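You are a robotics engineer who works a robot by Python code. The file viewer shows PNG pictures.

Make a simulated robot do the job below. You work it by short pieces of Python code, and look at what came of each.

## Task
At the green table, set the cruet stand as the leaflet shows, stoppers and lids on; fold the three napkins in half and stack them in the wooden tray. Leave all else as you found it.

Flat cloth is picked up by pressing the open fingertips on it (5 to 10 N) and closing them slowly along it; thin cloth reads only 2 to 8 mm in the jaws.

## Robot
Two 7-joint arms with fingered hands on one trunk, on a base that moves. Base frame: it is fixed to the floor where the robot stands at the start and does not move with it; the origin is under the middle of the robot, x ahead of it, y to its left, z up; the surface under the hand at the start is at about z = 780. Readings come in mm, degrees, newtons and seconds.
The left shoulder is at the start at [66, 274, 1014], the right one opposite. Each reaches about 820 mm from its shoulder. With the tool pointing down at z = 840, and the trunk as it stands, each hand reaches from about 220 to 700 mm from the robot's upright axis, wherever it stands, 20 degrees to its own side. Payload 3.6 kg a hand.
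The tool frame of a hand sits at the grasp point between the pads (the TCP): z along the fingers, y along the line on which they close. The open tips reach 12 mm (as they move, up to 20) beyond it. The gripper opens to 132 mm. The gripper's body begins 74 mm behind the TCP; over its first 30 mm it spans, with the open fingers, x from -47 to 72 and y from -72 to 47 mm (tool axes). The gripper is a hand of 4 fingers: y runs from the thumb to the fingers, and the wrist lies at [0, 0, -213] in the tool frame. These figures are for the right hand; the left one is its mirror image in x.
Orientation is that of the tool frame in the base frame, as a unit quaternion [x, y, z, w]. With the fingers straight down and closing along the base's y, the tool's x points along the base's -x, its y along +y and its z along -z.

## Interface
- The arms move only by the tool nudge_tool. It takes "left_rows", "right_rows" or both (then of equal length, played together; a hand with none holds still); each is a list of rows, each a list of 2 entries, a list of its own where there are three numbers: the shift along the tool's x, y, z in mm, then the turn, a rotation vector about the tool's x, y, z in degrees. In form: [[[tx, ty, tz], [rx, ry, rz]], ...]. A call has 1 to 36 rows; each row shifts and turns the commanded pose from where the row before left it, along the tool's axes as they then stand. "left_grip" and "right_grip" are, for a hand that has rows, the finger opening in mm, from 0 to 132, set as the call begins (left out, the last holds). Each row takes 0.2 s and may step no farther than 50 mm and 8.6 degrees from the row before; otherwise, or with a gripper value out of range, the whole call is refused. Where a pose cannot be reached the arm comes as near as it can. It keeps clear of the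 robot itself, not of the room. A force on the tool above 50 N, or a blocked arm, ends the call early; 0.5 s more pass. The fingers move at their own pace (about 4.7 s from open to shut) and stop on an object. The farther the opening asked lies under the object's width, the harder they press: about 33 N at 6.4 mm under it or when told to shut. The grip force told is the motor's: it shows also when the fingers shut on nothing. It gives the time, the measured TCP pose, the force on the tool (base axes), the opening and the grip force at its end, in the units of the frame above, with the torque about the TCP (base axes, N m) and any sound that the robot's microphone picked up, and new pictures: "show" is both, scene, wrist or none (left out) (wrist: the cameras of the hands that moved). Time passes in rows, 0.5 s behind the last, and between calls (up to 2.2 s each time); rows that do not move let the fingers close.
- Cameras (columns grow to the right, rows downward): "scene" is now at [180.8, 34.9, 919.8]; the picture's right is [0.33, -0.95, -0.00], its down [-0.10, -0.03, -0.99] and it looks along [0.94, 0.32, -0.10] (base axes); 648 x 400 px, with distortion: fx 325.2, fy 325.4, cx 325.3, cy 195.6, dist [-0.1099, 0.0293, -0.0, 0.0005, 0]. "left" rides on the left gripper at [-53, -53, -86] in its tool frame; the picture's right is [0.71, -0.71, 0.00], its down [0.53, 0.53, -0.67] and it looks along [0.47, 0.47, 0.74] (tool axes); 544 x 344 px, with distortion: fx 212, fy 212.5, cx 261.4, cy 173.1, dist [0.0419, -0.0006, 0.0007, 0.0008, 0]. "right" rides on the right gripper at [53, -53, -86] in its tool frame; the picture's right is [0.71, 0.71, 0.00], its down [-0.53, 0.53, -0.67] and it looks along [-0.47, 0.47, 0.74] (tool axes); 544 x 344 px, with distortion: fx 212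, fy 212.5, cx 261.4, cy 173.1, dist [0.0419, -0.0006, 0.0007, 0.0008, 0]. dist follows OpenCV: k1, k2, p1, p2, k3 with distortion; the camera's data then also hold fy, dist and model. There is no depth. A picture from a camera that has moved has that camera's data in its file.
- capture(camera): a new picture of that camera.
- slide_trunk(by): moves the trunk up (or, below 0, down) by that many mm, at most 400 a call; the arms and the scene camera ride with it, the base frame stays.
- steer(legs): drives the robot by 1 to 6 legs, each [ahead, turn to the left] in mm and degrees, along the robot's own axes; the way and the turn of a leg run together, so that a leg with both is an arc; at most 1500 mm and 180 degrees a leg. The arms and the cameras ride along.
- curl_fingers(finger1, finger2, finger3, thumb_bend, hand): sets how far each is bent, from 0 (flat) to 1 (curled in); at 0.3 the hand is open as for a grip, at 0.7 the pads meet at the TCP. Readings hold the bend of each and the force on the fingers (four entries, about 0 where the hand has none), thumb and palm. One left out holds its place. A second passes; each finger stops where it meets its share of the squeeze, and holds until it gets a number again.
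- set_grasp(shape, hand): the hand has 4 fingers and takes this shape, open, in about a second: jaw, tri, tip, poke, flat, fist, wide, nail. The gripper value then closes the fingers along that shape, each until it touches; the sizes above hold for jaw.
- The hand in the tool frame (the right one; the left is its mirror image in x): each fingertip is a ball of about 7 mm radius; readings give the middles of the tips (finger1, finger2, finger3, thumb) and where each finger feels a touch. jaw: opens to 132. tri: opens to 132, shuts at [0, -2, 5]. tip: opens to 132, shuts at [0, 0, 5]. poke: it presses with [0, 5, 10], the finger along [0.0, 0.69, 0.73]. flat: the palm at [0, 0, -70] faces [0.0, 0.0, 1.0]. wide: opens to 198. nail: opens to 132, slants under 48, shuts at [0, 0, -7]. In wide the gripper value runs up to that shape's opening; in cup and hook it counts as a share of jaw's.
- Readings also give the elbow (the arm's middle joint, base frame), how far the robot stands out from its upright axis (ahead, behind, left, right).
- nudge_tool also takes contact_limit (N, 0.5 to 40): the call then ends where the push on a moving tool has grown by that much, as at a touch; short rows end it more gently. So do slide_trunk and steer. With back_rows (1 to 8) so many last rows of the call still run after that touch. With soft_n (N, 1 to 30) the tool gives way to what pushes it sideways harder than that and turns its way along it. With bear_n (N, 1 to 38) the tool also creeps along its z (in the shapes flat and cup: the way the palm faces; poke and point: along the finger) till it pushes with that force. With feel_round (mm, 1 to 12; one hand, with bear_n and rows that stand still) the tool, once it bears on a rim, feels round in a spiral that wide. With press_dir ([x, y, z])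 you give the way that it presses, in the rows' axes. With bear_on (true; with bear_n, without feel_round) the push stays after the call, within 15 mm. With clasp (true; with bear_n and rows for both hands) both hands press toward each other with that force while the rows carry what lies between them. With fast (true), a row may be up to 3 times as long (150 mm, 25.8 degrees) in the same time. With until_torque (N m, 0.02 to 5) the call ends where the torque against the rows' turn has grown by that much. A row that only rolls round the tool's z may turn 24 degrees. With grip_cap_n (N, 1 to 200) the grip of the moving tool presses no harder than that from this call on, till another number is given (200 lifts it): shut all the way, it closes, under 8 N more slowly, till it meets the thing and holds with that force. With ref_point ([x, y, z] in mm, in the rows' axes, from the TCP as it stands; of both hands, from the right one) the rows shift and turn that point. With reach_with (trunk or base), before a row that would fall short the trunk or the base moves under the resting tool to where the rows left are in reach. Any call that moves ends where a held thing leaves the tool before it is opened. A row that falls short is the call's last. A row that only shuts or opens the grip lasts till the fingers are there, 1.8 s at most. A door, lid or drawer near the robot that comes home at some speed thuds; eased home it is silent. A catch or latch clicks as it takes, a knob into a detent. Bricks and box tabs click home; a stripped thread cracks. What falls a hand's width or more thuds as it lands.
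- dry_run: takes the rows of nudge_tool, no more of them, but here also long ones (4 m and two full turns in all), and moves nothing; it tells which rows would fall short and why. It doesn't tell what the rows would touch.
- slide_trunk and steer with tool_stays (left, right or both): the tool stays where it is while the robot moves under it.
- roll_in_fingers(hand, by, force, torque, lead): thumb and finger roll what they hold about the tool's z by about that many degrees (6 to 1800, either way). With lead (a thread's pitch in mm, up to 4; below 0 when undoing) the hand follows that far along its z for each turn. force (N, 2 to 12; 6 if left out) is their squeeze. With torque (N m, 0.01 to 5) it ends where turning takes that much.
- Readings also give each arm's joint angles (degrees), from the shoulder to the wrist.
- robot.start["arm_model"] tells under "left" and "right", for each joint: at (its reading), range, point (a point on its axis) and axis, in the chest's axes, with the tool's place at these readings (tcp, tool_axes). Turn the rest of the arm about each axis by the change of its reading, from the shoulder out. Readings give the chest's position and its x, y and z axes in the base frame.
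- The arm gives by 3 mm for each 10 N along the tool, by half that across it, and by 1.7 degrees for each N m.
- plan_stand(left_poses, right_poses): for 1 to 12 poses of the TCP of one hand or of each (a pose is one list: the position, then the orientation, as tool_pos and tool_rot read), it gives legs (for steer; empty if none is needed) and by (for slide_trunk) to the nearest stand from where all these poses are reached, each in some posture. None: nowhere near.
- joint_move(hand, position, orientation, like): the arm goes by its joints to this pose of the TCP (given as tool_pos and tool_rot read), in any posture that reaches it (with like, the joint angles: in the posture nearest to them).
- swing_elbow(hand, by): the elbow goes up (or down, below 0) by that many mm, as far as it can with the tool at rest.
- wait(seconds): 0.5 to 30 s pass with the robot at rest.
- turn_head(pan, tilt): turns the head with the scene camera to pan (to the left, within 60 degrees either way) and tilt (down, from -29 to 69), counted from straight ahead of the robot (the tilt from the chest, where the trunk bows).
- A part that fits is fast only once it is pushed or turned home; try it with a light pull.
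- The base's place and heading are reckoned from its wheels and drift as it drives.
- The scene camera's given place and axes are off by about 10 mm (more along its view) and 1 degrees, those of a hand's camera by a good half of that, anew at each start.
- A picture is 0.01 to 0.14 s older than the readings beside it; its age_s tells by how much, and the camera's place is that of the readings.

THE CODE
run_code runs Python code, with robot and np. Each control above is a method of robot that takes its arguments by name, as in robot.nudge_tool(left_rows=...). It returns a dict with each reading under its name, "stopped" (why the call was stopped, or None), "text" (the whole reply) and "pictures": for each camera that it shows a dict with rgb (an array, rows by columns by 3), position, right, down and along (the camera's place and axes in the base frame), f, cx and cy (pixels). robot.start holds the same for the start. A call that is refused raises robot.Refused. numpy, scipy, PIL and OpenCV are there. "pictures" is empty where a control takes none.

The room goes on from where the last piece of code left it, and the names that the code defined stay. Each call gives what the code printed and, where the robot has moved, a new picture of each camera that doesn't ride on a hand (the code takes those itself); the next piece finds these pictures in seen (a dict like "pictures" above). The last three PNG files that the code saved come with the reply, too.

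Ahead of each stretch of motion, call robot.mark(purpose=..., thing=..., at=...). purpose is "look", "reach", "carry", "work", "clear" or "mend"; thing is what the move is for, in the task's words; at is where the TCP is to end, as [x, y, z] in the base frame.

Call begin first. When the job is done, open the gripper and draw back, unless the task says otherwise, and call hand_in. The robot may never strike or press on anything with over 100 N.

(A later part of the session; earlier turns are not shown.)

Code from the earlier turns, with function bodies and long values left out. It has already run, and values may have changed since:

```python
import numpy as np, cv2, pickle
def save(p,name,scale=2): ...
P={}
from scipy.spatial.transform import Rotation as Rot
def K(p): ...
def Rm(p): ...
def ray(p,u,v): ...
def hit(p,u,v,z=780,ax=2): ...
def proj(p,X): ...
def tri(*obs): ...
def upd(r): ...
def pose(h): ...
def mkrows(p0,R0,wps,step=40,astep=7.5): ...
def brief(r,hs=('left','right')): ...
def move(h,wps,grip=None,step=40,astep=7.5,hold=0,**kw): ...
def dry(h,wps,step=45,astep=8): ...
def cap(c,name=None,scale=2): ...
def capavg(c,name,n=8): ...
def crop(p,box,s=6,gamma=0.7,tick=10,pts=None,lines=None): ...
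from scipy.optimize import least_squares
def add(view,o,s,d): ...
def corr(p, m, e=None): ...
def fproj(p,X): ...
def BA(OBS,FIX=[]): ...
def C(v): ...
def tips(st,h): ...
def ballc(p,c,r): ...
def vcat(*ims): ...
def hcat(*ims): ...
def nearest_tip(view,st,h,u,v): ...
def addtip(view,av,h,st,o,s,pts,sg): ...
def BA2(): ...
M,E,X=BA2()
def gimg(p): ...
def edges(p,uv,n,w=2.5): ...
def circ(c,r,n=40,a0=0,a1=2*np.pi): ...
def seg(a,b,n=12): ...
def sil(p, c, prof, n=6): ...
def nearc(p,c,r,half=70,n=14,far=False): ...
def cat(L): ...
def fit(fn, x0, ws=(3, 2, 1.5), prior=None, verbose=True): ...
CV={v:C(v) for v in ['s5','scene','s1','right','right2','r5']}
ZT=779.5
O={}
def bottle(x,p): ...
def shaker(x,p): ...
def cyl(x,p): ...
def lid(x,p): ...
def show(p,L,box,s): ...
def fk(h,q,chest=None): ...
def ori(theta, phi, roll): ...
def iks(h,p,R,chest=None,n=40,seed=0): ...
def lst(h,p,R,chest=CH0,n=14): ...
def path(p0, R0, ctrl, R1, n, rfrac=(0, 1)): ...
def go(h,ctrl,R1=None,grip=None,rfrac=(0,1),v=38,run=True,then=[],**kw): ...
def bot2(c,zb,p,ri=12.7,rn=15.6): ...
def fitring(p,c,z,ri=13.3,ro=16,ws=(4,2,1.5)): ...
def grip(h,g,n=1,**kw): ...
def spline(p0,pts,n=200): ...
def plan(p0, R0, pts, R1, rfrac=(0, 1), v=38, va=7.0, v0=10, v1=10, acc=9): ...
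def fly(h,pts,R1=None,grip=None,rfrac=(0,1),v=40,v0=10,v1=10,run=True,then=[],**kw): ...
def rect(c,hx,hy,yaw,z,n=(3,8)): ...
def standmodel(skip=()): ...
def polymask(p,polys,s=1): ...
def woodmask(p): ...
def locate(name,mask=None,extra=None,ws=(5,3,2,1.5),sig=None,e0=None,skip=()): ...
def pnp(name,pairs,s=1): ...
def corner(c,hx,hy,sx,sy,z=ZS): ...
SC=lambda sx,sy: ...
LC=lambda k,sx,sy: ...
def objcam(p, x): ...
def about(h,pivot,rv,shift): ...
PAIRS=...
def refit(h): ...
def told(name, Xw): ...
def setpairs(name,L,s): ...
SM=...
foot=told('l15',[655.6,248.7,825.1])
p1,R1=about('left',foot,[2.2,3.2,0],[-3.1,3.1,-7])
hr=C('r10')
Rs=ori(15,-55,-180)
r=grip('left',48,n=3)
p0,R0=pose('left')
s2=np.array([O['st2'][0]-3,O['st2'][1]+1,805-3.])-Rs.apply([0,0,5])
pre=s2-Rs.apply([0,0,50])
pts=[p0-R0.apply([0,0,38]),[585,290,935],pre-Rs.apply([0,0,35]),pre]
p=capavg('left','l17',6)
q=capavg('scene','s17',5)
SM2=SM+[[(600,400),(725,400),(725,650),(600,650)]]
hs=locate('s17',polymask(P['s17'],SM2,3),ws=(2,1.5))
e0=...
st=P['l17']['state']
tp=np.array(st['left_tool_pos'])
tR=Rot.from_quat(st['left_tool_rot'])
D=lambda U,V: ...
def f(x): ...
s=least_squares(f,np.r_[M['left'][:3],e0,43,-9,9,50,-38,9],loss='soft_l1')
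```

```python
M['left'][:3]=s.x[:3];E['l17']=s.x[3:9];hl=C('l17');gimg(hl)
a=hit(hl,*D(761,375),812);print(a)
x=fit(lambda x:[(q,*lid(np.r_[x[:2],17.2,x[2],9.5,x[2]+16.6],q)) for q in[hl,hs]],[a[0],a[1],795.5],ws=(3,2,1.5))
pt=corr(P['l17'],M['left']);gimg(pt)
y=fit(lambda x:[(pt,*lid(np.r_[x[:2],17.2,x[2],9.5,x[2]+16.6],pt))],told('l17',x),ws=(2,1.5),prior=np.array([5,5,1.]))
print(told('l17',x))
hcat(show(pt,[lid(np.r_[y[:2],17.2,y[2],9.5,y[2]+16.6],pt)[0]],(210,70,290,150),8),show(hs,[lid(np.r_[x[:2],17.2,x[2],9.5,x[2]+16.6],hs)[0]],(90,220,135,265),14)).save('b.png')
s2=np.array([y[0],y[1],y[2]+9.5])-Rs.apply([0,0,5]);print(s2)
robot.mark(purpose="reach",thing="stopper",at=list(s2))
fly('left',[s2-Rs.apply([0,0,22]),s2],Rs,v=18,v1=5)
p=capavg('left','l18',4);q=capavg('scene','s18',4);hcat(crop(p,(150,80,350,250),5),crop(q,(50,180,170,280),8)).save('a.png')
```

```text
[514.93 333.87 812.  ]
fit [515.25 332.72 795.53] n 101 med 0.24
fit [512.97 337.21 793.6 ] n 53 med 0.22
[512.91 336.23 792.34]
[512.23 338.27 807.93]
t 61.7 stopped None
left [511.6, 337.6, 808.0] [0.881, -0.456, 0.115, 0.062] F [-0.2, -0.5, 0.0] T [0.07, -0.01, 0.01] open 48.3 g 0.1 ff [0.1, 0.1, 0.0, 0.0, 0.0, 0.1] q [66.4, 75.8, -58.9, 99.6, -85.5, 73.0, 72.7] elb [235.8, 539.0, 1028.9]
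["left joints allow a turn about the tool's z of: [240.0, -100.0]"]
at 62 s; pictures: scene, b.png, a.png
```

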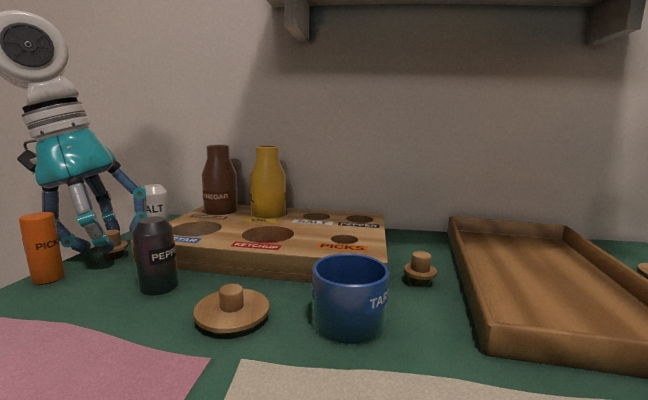

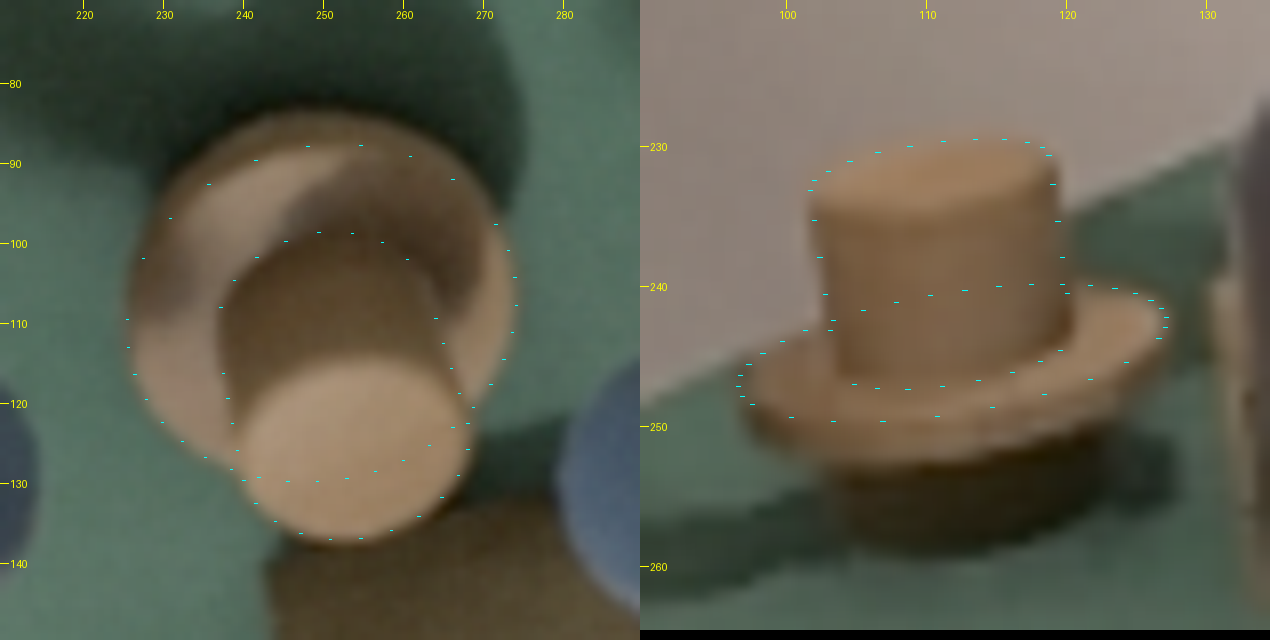

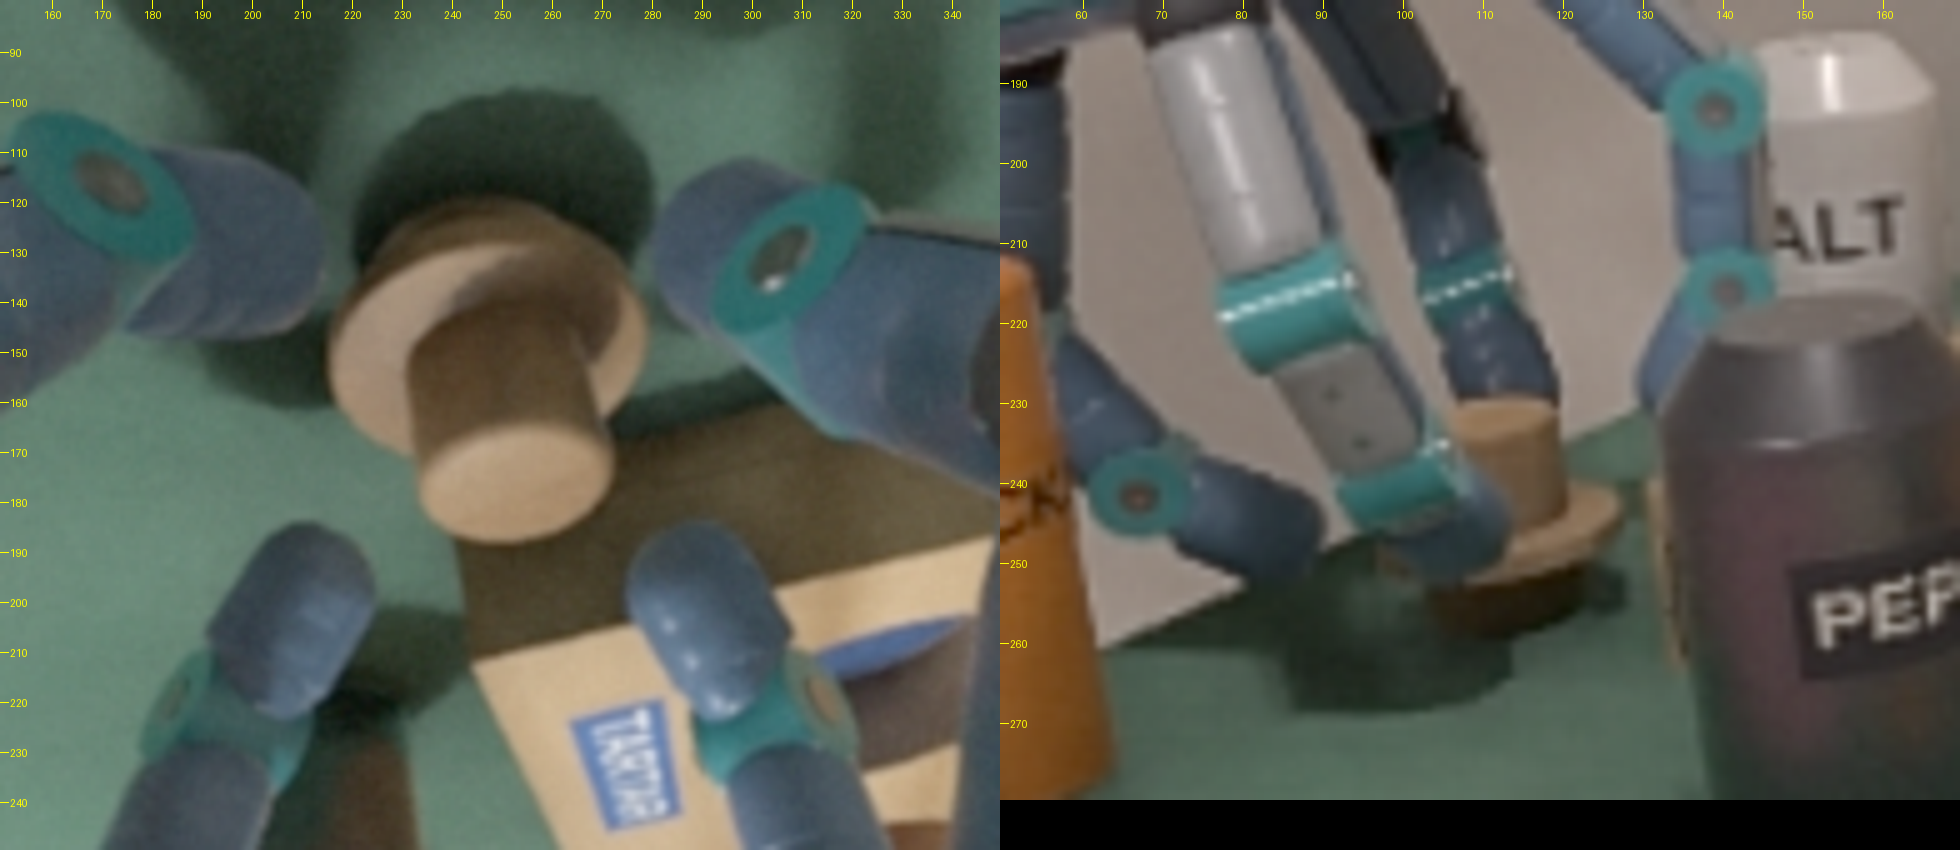

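```python
def curl(h,**kw):
    r=upd(robot.curl_fingers(hand=h,**kw));brief(r,[h]);print(r[h+'_fingertips'],r[h+'_bend']);return r
r=curl('left',finger2=0.72,thumb_bend=0.72)
p=capavg('left','l18',4);q=capavg('scene','s18',4);hcat(crop(p,(150,80,350,250),5),crop(q,(50,180,170,280),8)).save('a.png')
```

```text
t 63.0 stopped None
left [512.4, 337.9, 807.8] [0.88, -0.456, 0.116, 0.061] F [-0.2, -0.7, 0.0] T [0.12, -0.04, 0.03] open 16.9 g 0.2 ff [0.0, 0.2, 0.0, 0.1, 0.4, 0.0] q [66.4, 75.7, -58.9, 99.4, -85.6, 72.9, 72.7] elb [236.0, 538.1, 1029.0]
[[-29.0, -0.7, 4.6], [-0.1, 21.6, 6.9], [29.2, -0.5, 5.5], [-0.2, -9.7, 5.9]] [0.56, 0.6, 0.56, 0.68]
at 63 s; pictures: scene, a.png
```

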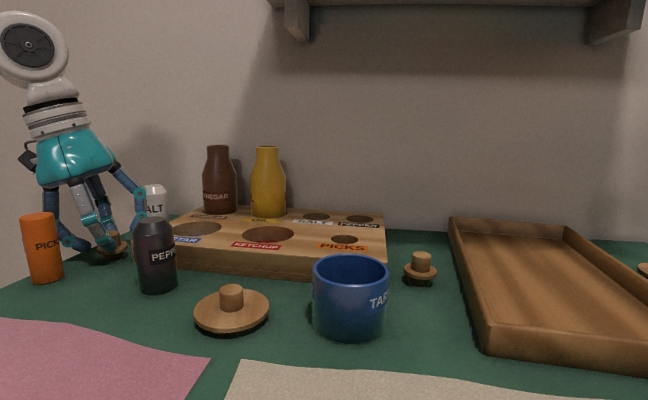

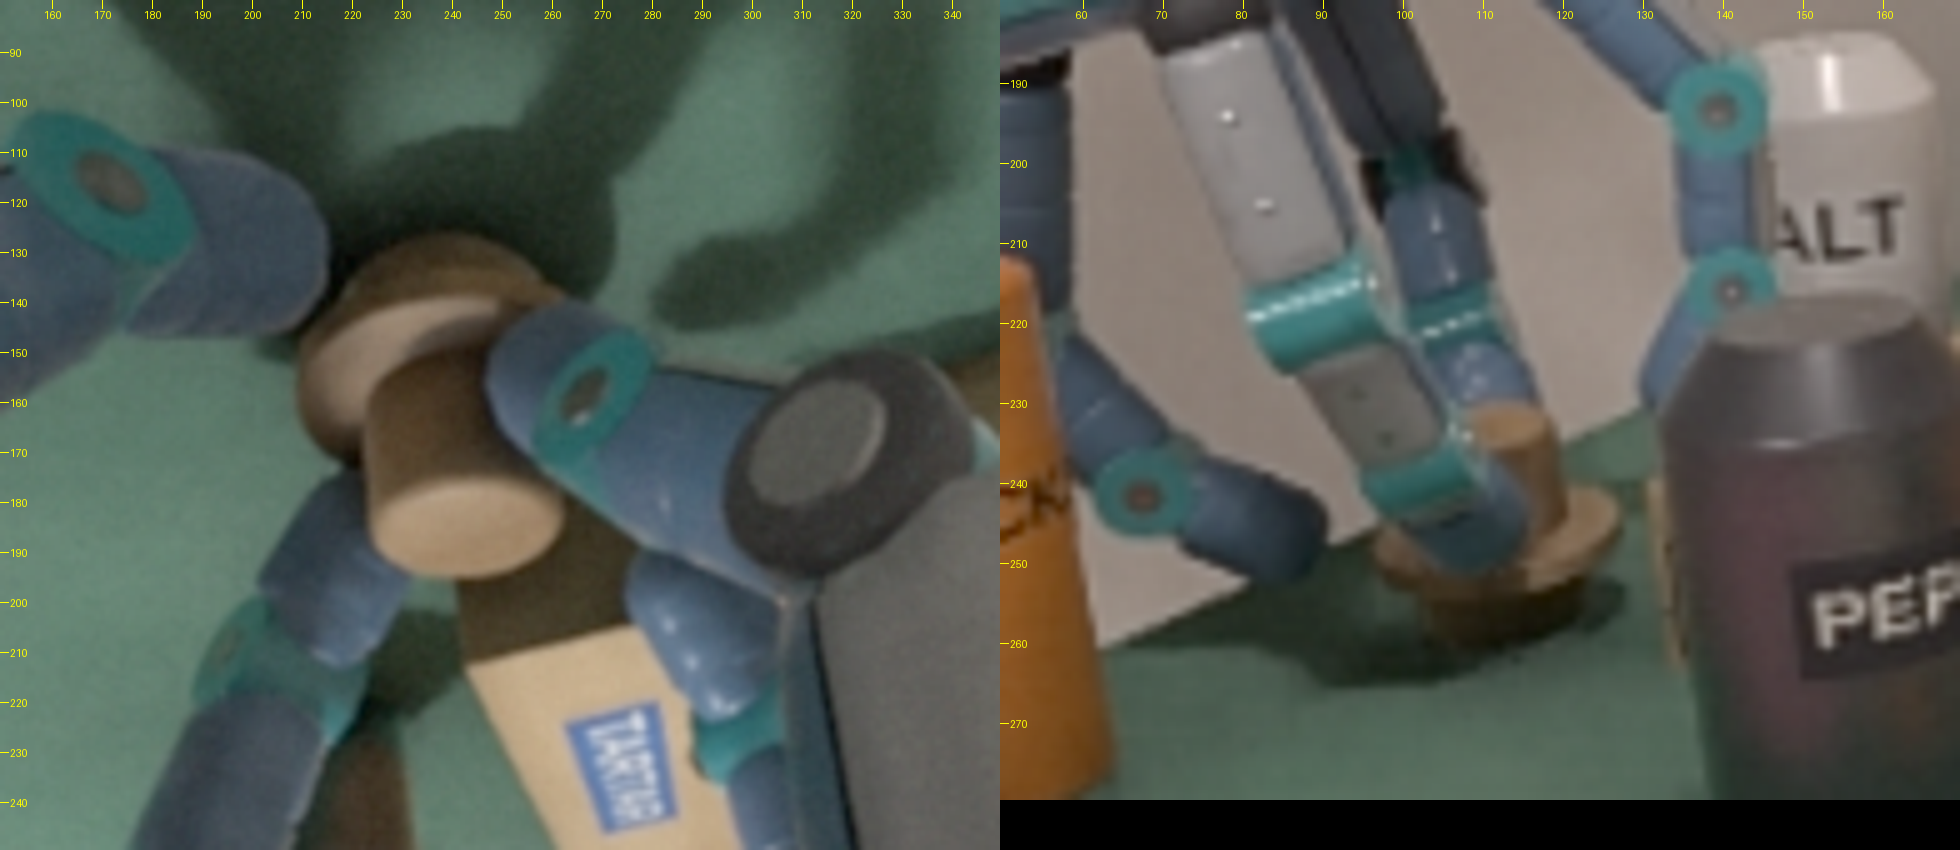

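```python
r=upd(robot.wait(seconds=1.0));print(r['text'])
```

```text
t: 64.1
left_tool_pos: [512.3, 337.8, 808.6]
left_tool_rot: [0.88, -0.456, 0.116, 0.061]
left_wrist_force: [0.3, 0.1, 1.0]
left_mean force: [0.58, 0.48, 1.64]
left_torque: [0.01, 0.0, 0.0]
left_opening: 15.4
left_gripper_force: 4.4
left_shape: fingers
left_bend: [0.56, 0.57, 0.56, 0.72]
left_finger forces: [0.0, 3.3, 0.0, 0.0, 5.3, 0.1]
left_fingertips: [[-29.0, -0.7, 4.6], [0.2, 25.2, 9.9], [29.2, -0.5, 5.5], [-0.3, -2.9, 2.9]]
left_touch: [-, [1.2, 21.0, 9.7], -, [-0.8, 0.3, 6.2]]
left_joint angles: [66.5, 75.7, -58.9, 99.4, -85.5, 73.0, 72.6]
left_elbow: [236.0, 538.1, 1029.0]
right_tool_pos: [425.4, -348.9, 933.8]
right_tool_rot: [-0.376, 0.907, -0.07, 0.177]
right_wrist_force: [0.2, 0.0, -0.8]
right_mean force: [0.14, -0.08, -0.76]
right_torque: [0.0, -0.02, -0.01]
right_opening: 89.8
right_gripper_force: 0.1
right_shape: jaw
right_bend: [0.43, 0.43, 0.43, 0.43]
right_finger forces: [0.1, 0.0, 0.1, 0.1, 0.1, 0.0]
right_fingertips: [[51.5, -0.1, 4.9], [-0.5, 52.0, 5.1], [-51.9, 0.0, 6.1], [0.0, -50.9, 5.2]]
right_joint angles: [56.3, 88.3, -27.3, 128.4, 88.4, -90.3, -79.7]
right_elbow: [170.9, -570.0, 1060.9]
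trunk travel left (down, up): [-296.0, 379.0]
robot x, y, heading: [3.5, 0.0, 0.0]
stands out: [550.0, 260.0, 600.0, 640.0]
chest position: [21.2, -0.0, 1019.1]
chest axes: [[0.9951, -0.0001, -0.0989], [0.0001, 1.0, 0.0], [0.0989, 0.0, 0.9951]]
head pan, tilt: [8.0, 12.0]
at 64 s; pictures: scene
```

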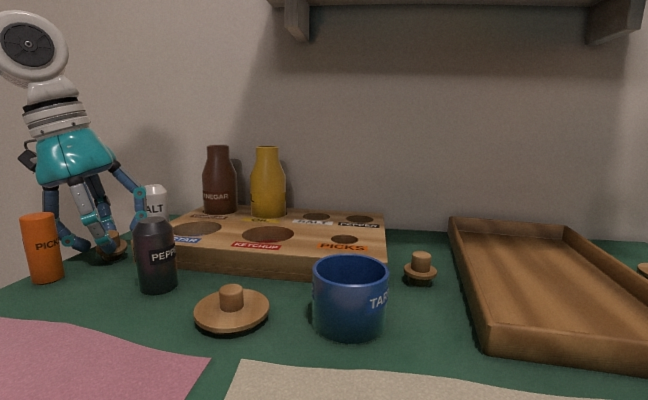

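```python
p=capavg('left','l18',4);q=capavg('scene','s18',4);hcat(crop(p,(150,80,350,250),5),crop(q,(50,180,170,280),8)).save('a.png')
```

```text
at 64 s; pictures: a.png
```

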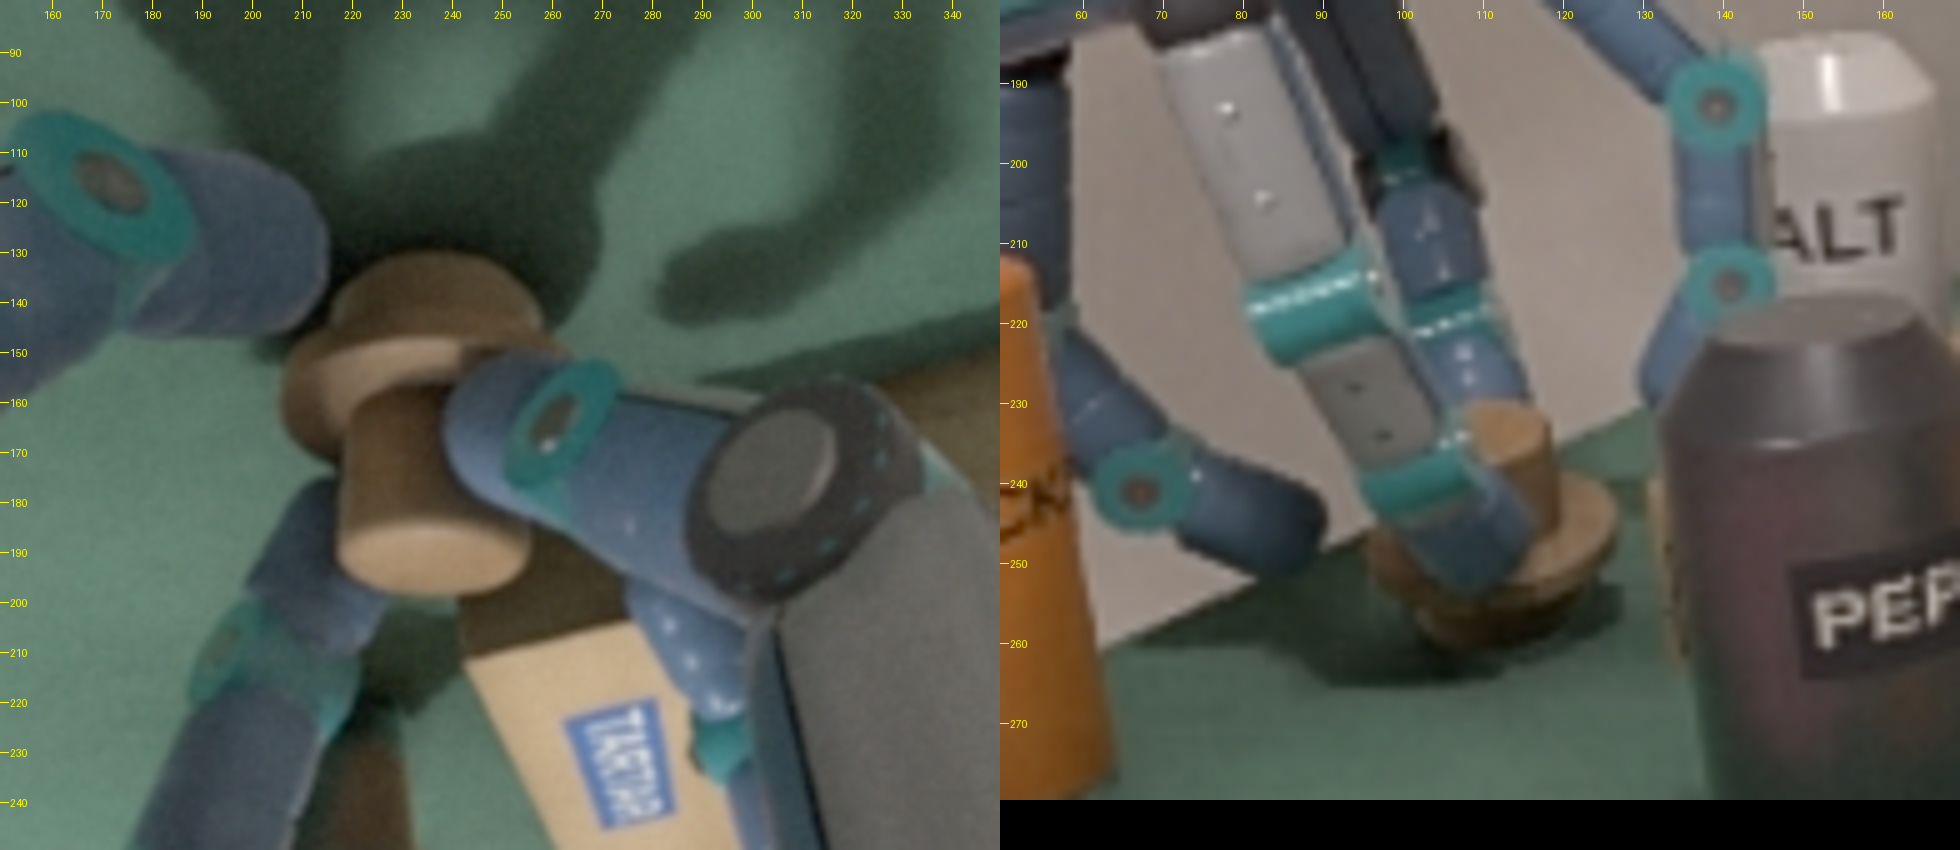

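```python
robot.mark(purpose="mend",thing="stopper",at=[508,334,808])
r=grip('left',48,n=4)
p=capavg('left','l19',4);q=capavg('scene','s19',4);hcat(crop(p,(150,80,350,250),5),crop(q,(50,180,170,280),8)).save('a.png')
```

```text
t 65.3 stopped None
left [511.9, 337.7, 807.9] [0.88, -0.456, 0.116, 0.062] F [-0.5, -0.4, -0.6] T [0.03, -0.06, 0.02] open 57.1 g 0.0 ff [0.0, 0.1, 0.0, 0.0, 0.0, 0.0] q [66.4, 75.7, -58.9, 99.5, -85.6, 73.0, 72.7] elb [236.1, 539.0, 1029.2]
["left joints allow a turn about the tool's z of: [240.0, -100.0]"]
[[-40.4, -0.1, 5.4], [-0.5, 32.0, 6.2], [40.3, 0.3, 4.9], [0.0, -30.6, 5.1]] [0.49, 0.55, 0.49, 0.54]
at 65 s; pictures: scene, a.png
```

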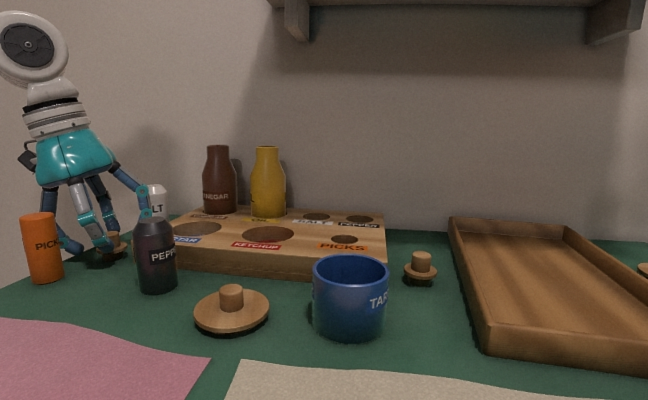

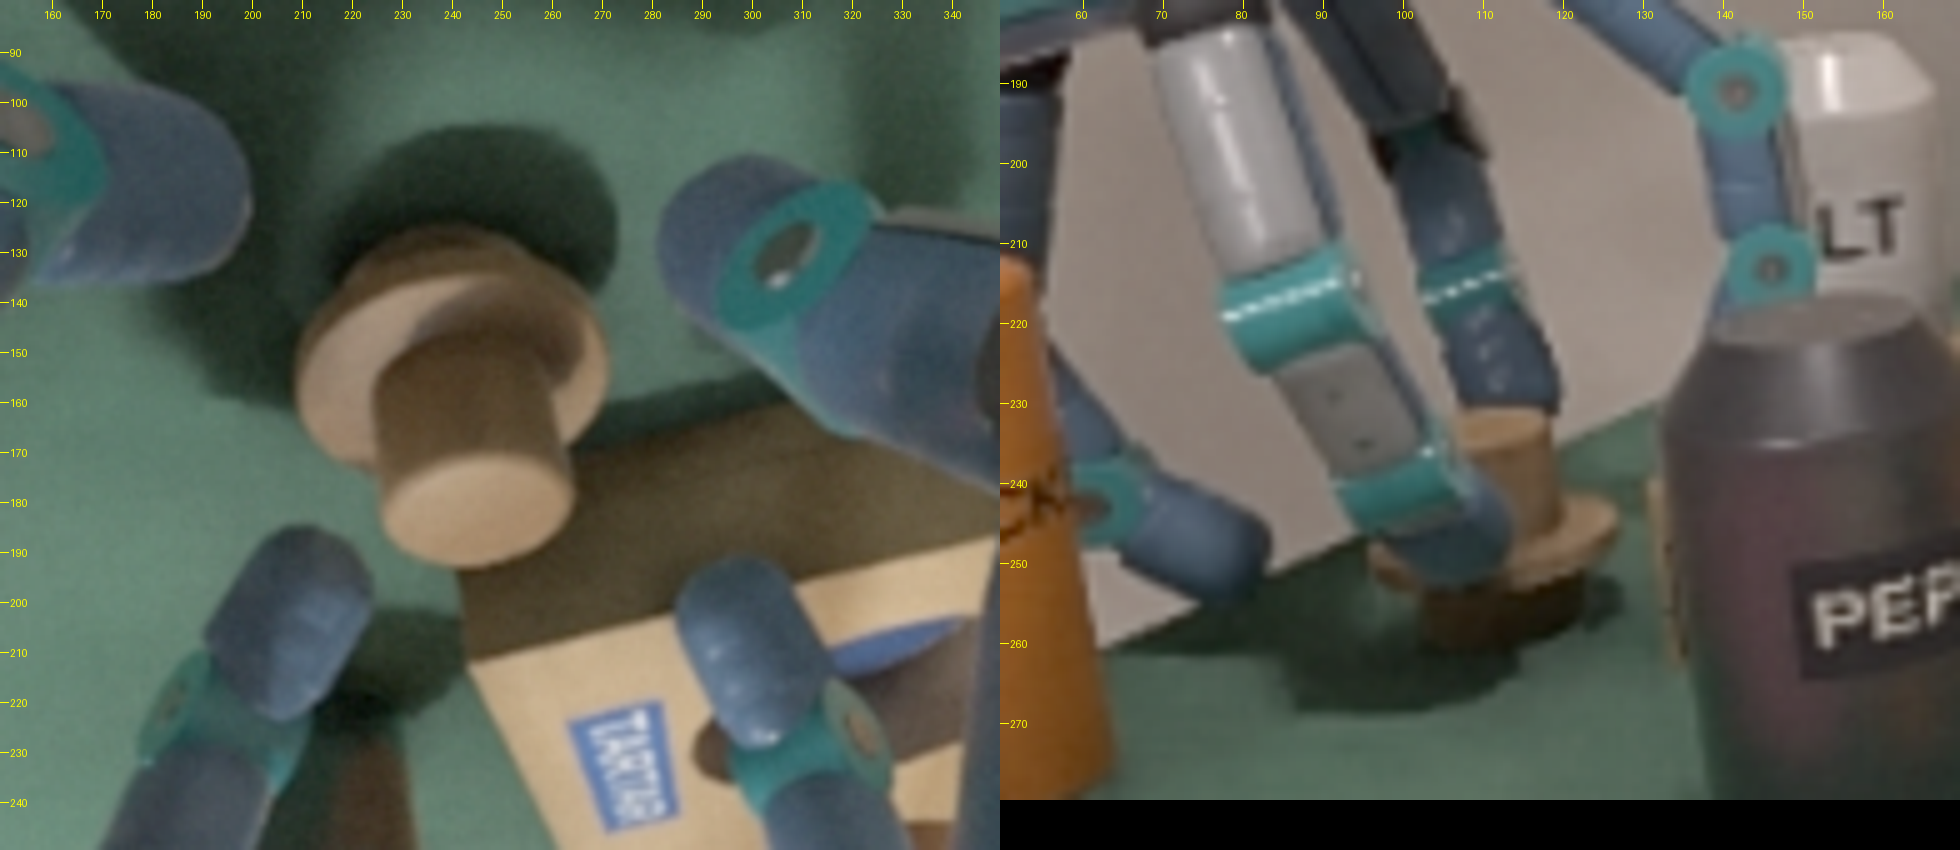

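```python
def stopper_told(name,uv,ztop,zs=1.5,rd=17.2,rk=9.5,hk=16.6):
    pt=corr(P[name],M[P[name]['cam']]);gimg(pt);a=hit(pt,*uv,ztop)
    y=fit(lambda x:[(pt,*lid(np.r_[x[:2],rd,x[2],rk,x[2]+hk],pt))],[a[0],a[1],ztop-hk],ws=(2,1.5),prior=np.array([5,5,zs]))
    return y,pt
y,pt=stopper_told('l19',(245,181.7),809.5,.7)
R2=ori(11,-10,-135)
s2=np.array([y[0],y[1],y[2]+10])-R2.apply([0,0,5]);print(s2)
p0,R0=pose('left')
r=move('left',[(p0+[0,0,.5],R0),(p0+[0,0,1],R0),(s2,R2,2)],grip=38,astep=3,hold=1);print(r['left_fingertips'])
p=capavg('left','l19b',4);q=capavg('scene','s19',4);hcat(crop(p,(150,80,350,250),5),crop(q,(50,180,170,280),8)).save('a.png')
```

```text
fit [509.05 333.95 792.84] n 59 med 0.22
[508.11 334.11 807.75]
t 67.6 stopped None
left [508.2, 334.6, 807.8] [0.882, -0.461, 0.093, -0.032] F [0.3, 0.2, -0.1] T [-0.03, 0.05, 0.0] open 37.9 g 0.1 ff [0.0, 0.0, 0.0, 0.0, 0.0, 0.0] q [70.2, 74.0, -62.4, 105.4, -96.9, 78.1, 82.4] elb [248.0, 530.0, 1033.7]
["left joints allow a turn about the tool's z of: [250.0, -90.0]"]
[[-25.9, -0.4, 5.3], [-0.6, 25.4, 4.4], [24.7, -0.1, 4.3], [-0.5, -25.7, 5.1]]
at 68 s; pictures: scene, a.png
```

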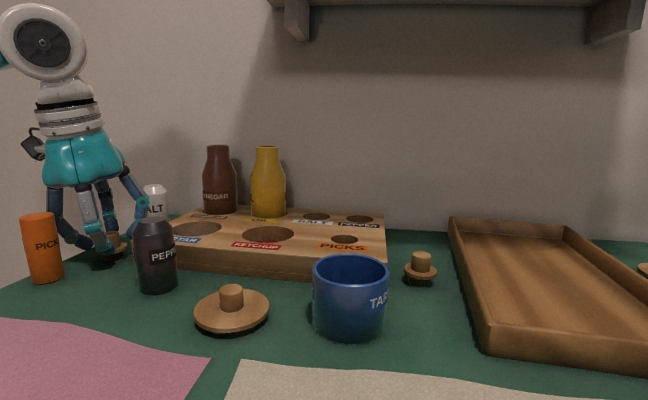

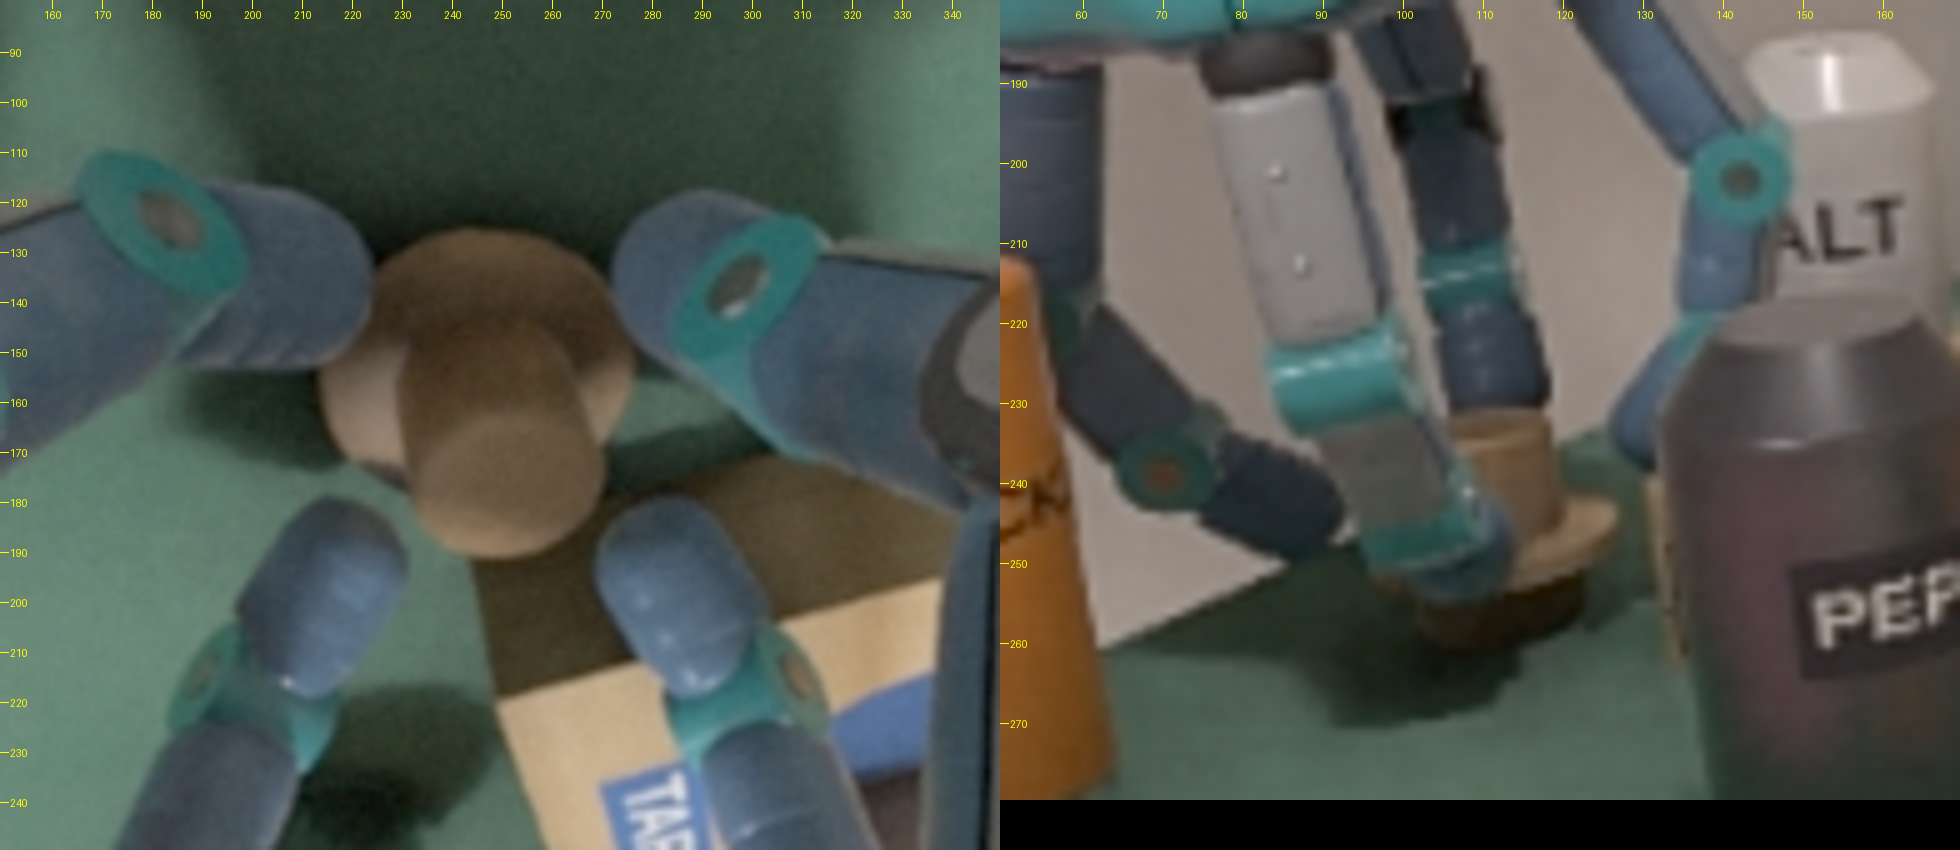

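```python
robot.mark(purpose="reach",thing="stopper",at=list(s2))
r=grip('left',0,n=4,grip_cap_n=8)
p=capavg('left','l20',4);q=capavg('scene','s20',4);hcat(crop(p,(150,80,350,250),5),crop(q,(50,180,170,280),8)).save('a.png')
```

```text
t 69.7 stopped None
left [508.2, 334.6, 807.7] [0.882, -0.461, 0.092, -0.032] F [0.2, -0.1, -0.3] T [0.01, 0.03, 0.0] open 18.4 g 7.3 ff [4.9, 4.6, 4.7, 0.1, 5.1, 0.0] q [70.2, 74.0, -62.4, 105.4, -96.9, 78.0, 82.4] elb [248.0, 530.0, 1033.7]
["left joints allow a turn about the tool's z of: [250.0, -90.0]"]
[[-14.2, 0.3, 3.4], [-0.3, 13.4, 3.4], [14.0, 0.6, 4.5], [-0.3, -14.7, 4.8]] [0.66, 0.66, 0.66, 0.64]
at 70 s; pictures: scene, a.png
```

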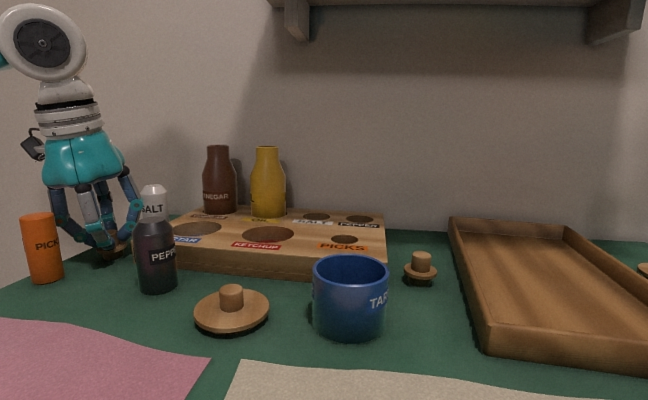

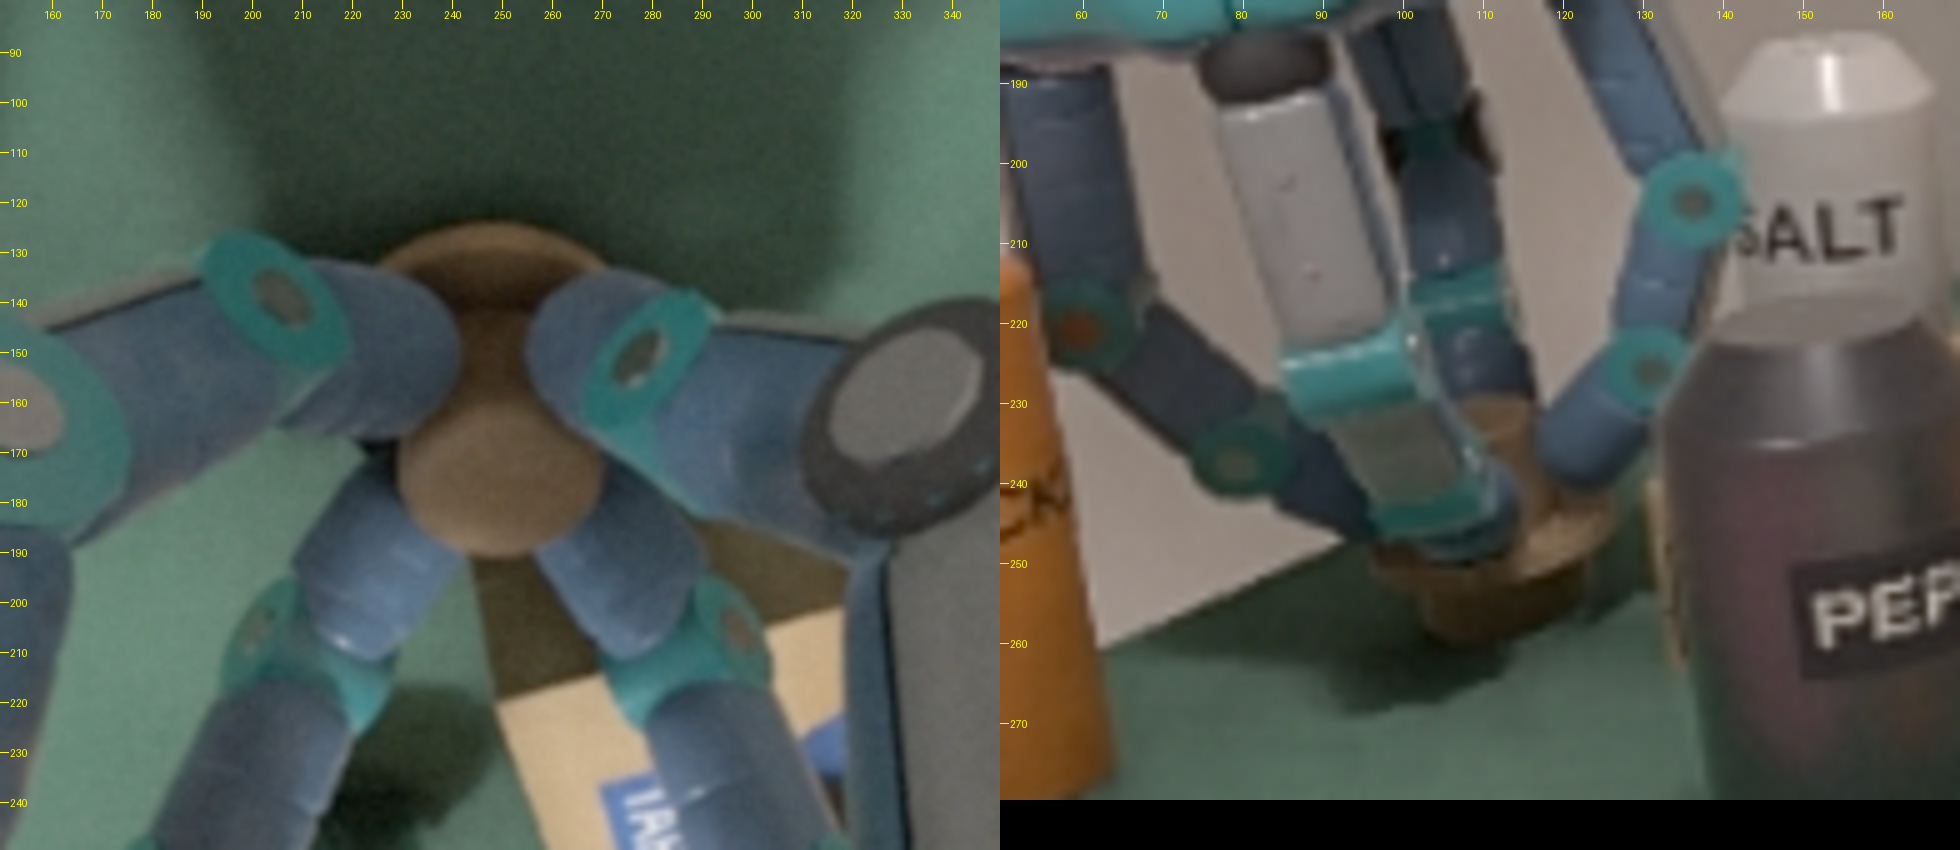

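```python
p0,R0=pose('left')
over=np.array([649.3,252.3,945.])
robot.mark(purpose="carry",thing="stopper",at=list(over-[0,0,20]))
fly('left',[p0+[0,0,45],[560,300,935],[625,262,950],over],R0,v1=6)
p=capavg('left','l21',8);q=capavg('scene','s21',6);save(p,'a.png',3);hcat(crop(p,(180,70,320,200),7),crop(q,(180,95,260,175),11)).save('b.png')
```

```text
t 72.2 stopped None
left [649.3, 251.9, 944.1] [0.882, -0.461, 0.09, -0.03] F [-0.2, 0.0, -0.6] T [-0.01, -0.04, 0.01] open 19.3 g 7.9 ff [6.6, 5.9, 5.8, 0.0, 6.2, 0.0] q [96.3, 44.8, -64.1, 55.2, -93.5, 93.5, 65.5] elb [354.0, 379.1, 1087.9]
["left joints allow a turn about the tool's z of: [230.0, -100.0]"]
at 72 s; pictures: scene, a.png, b.png
```

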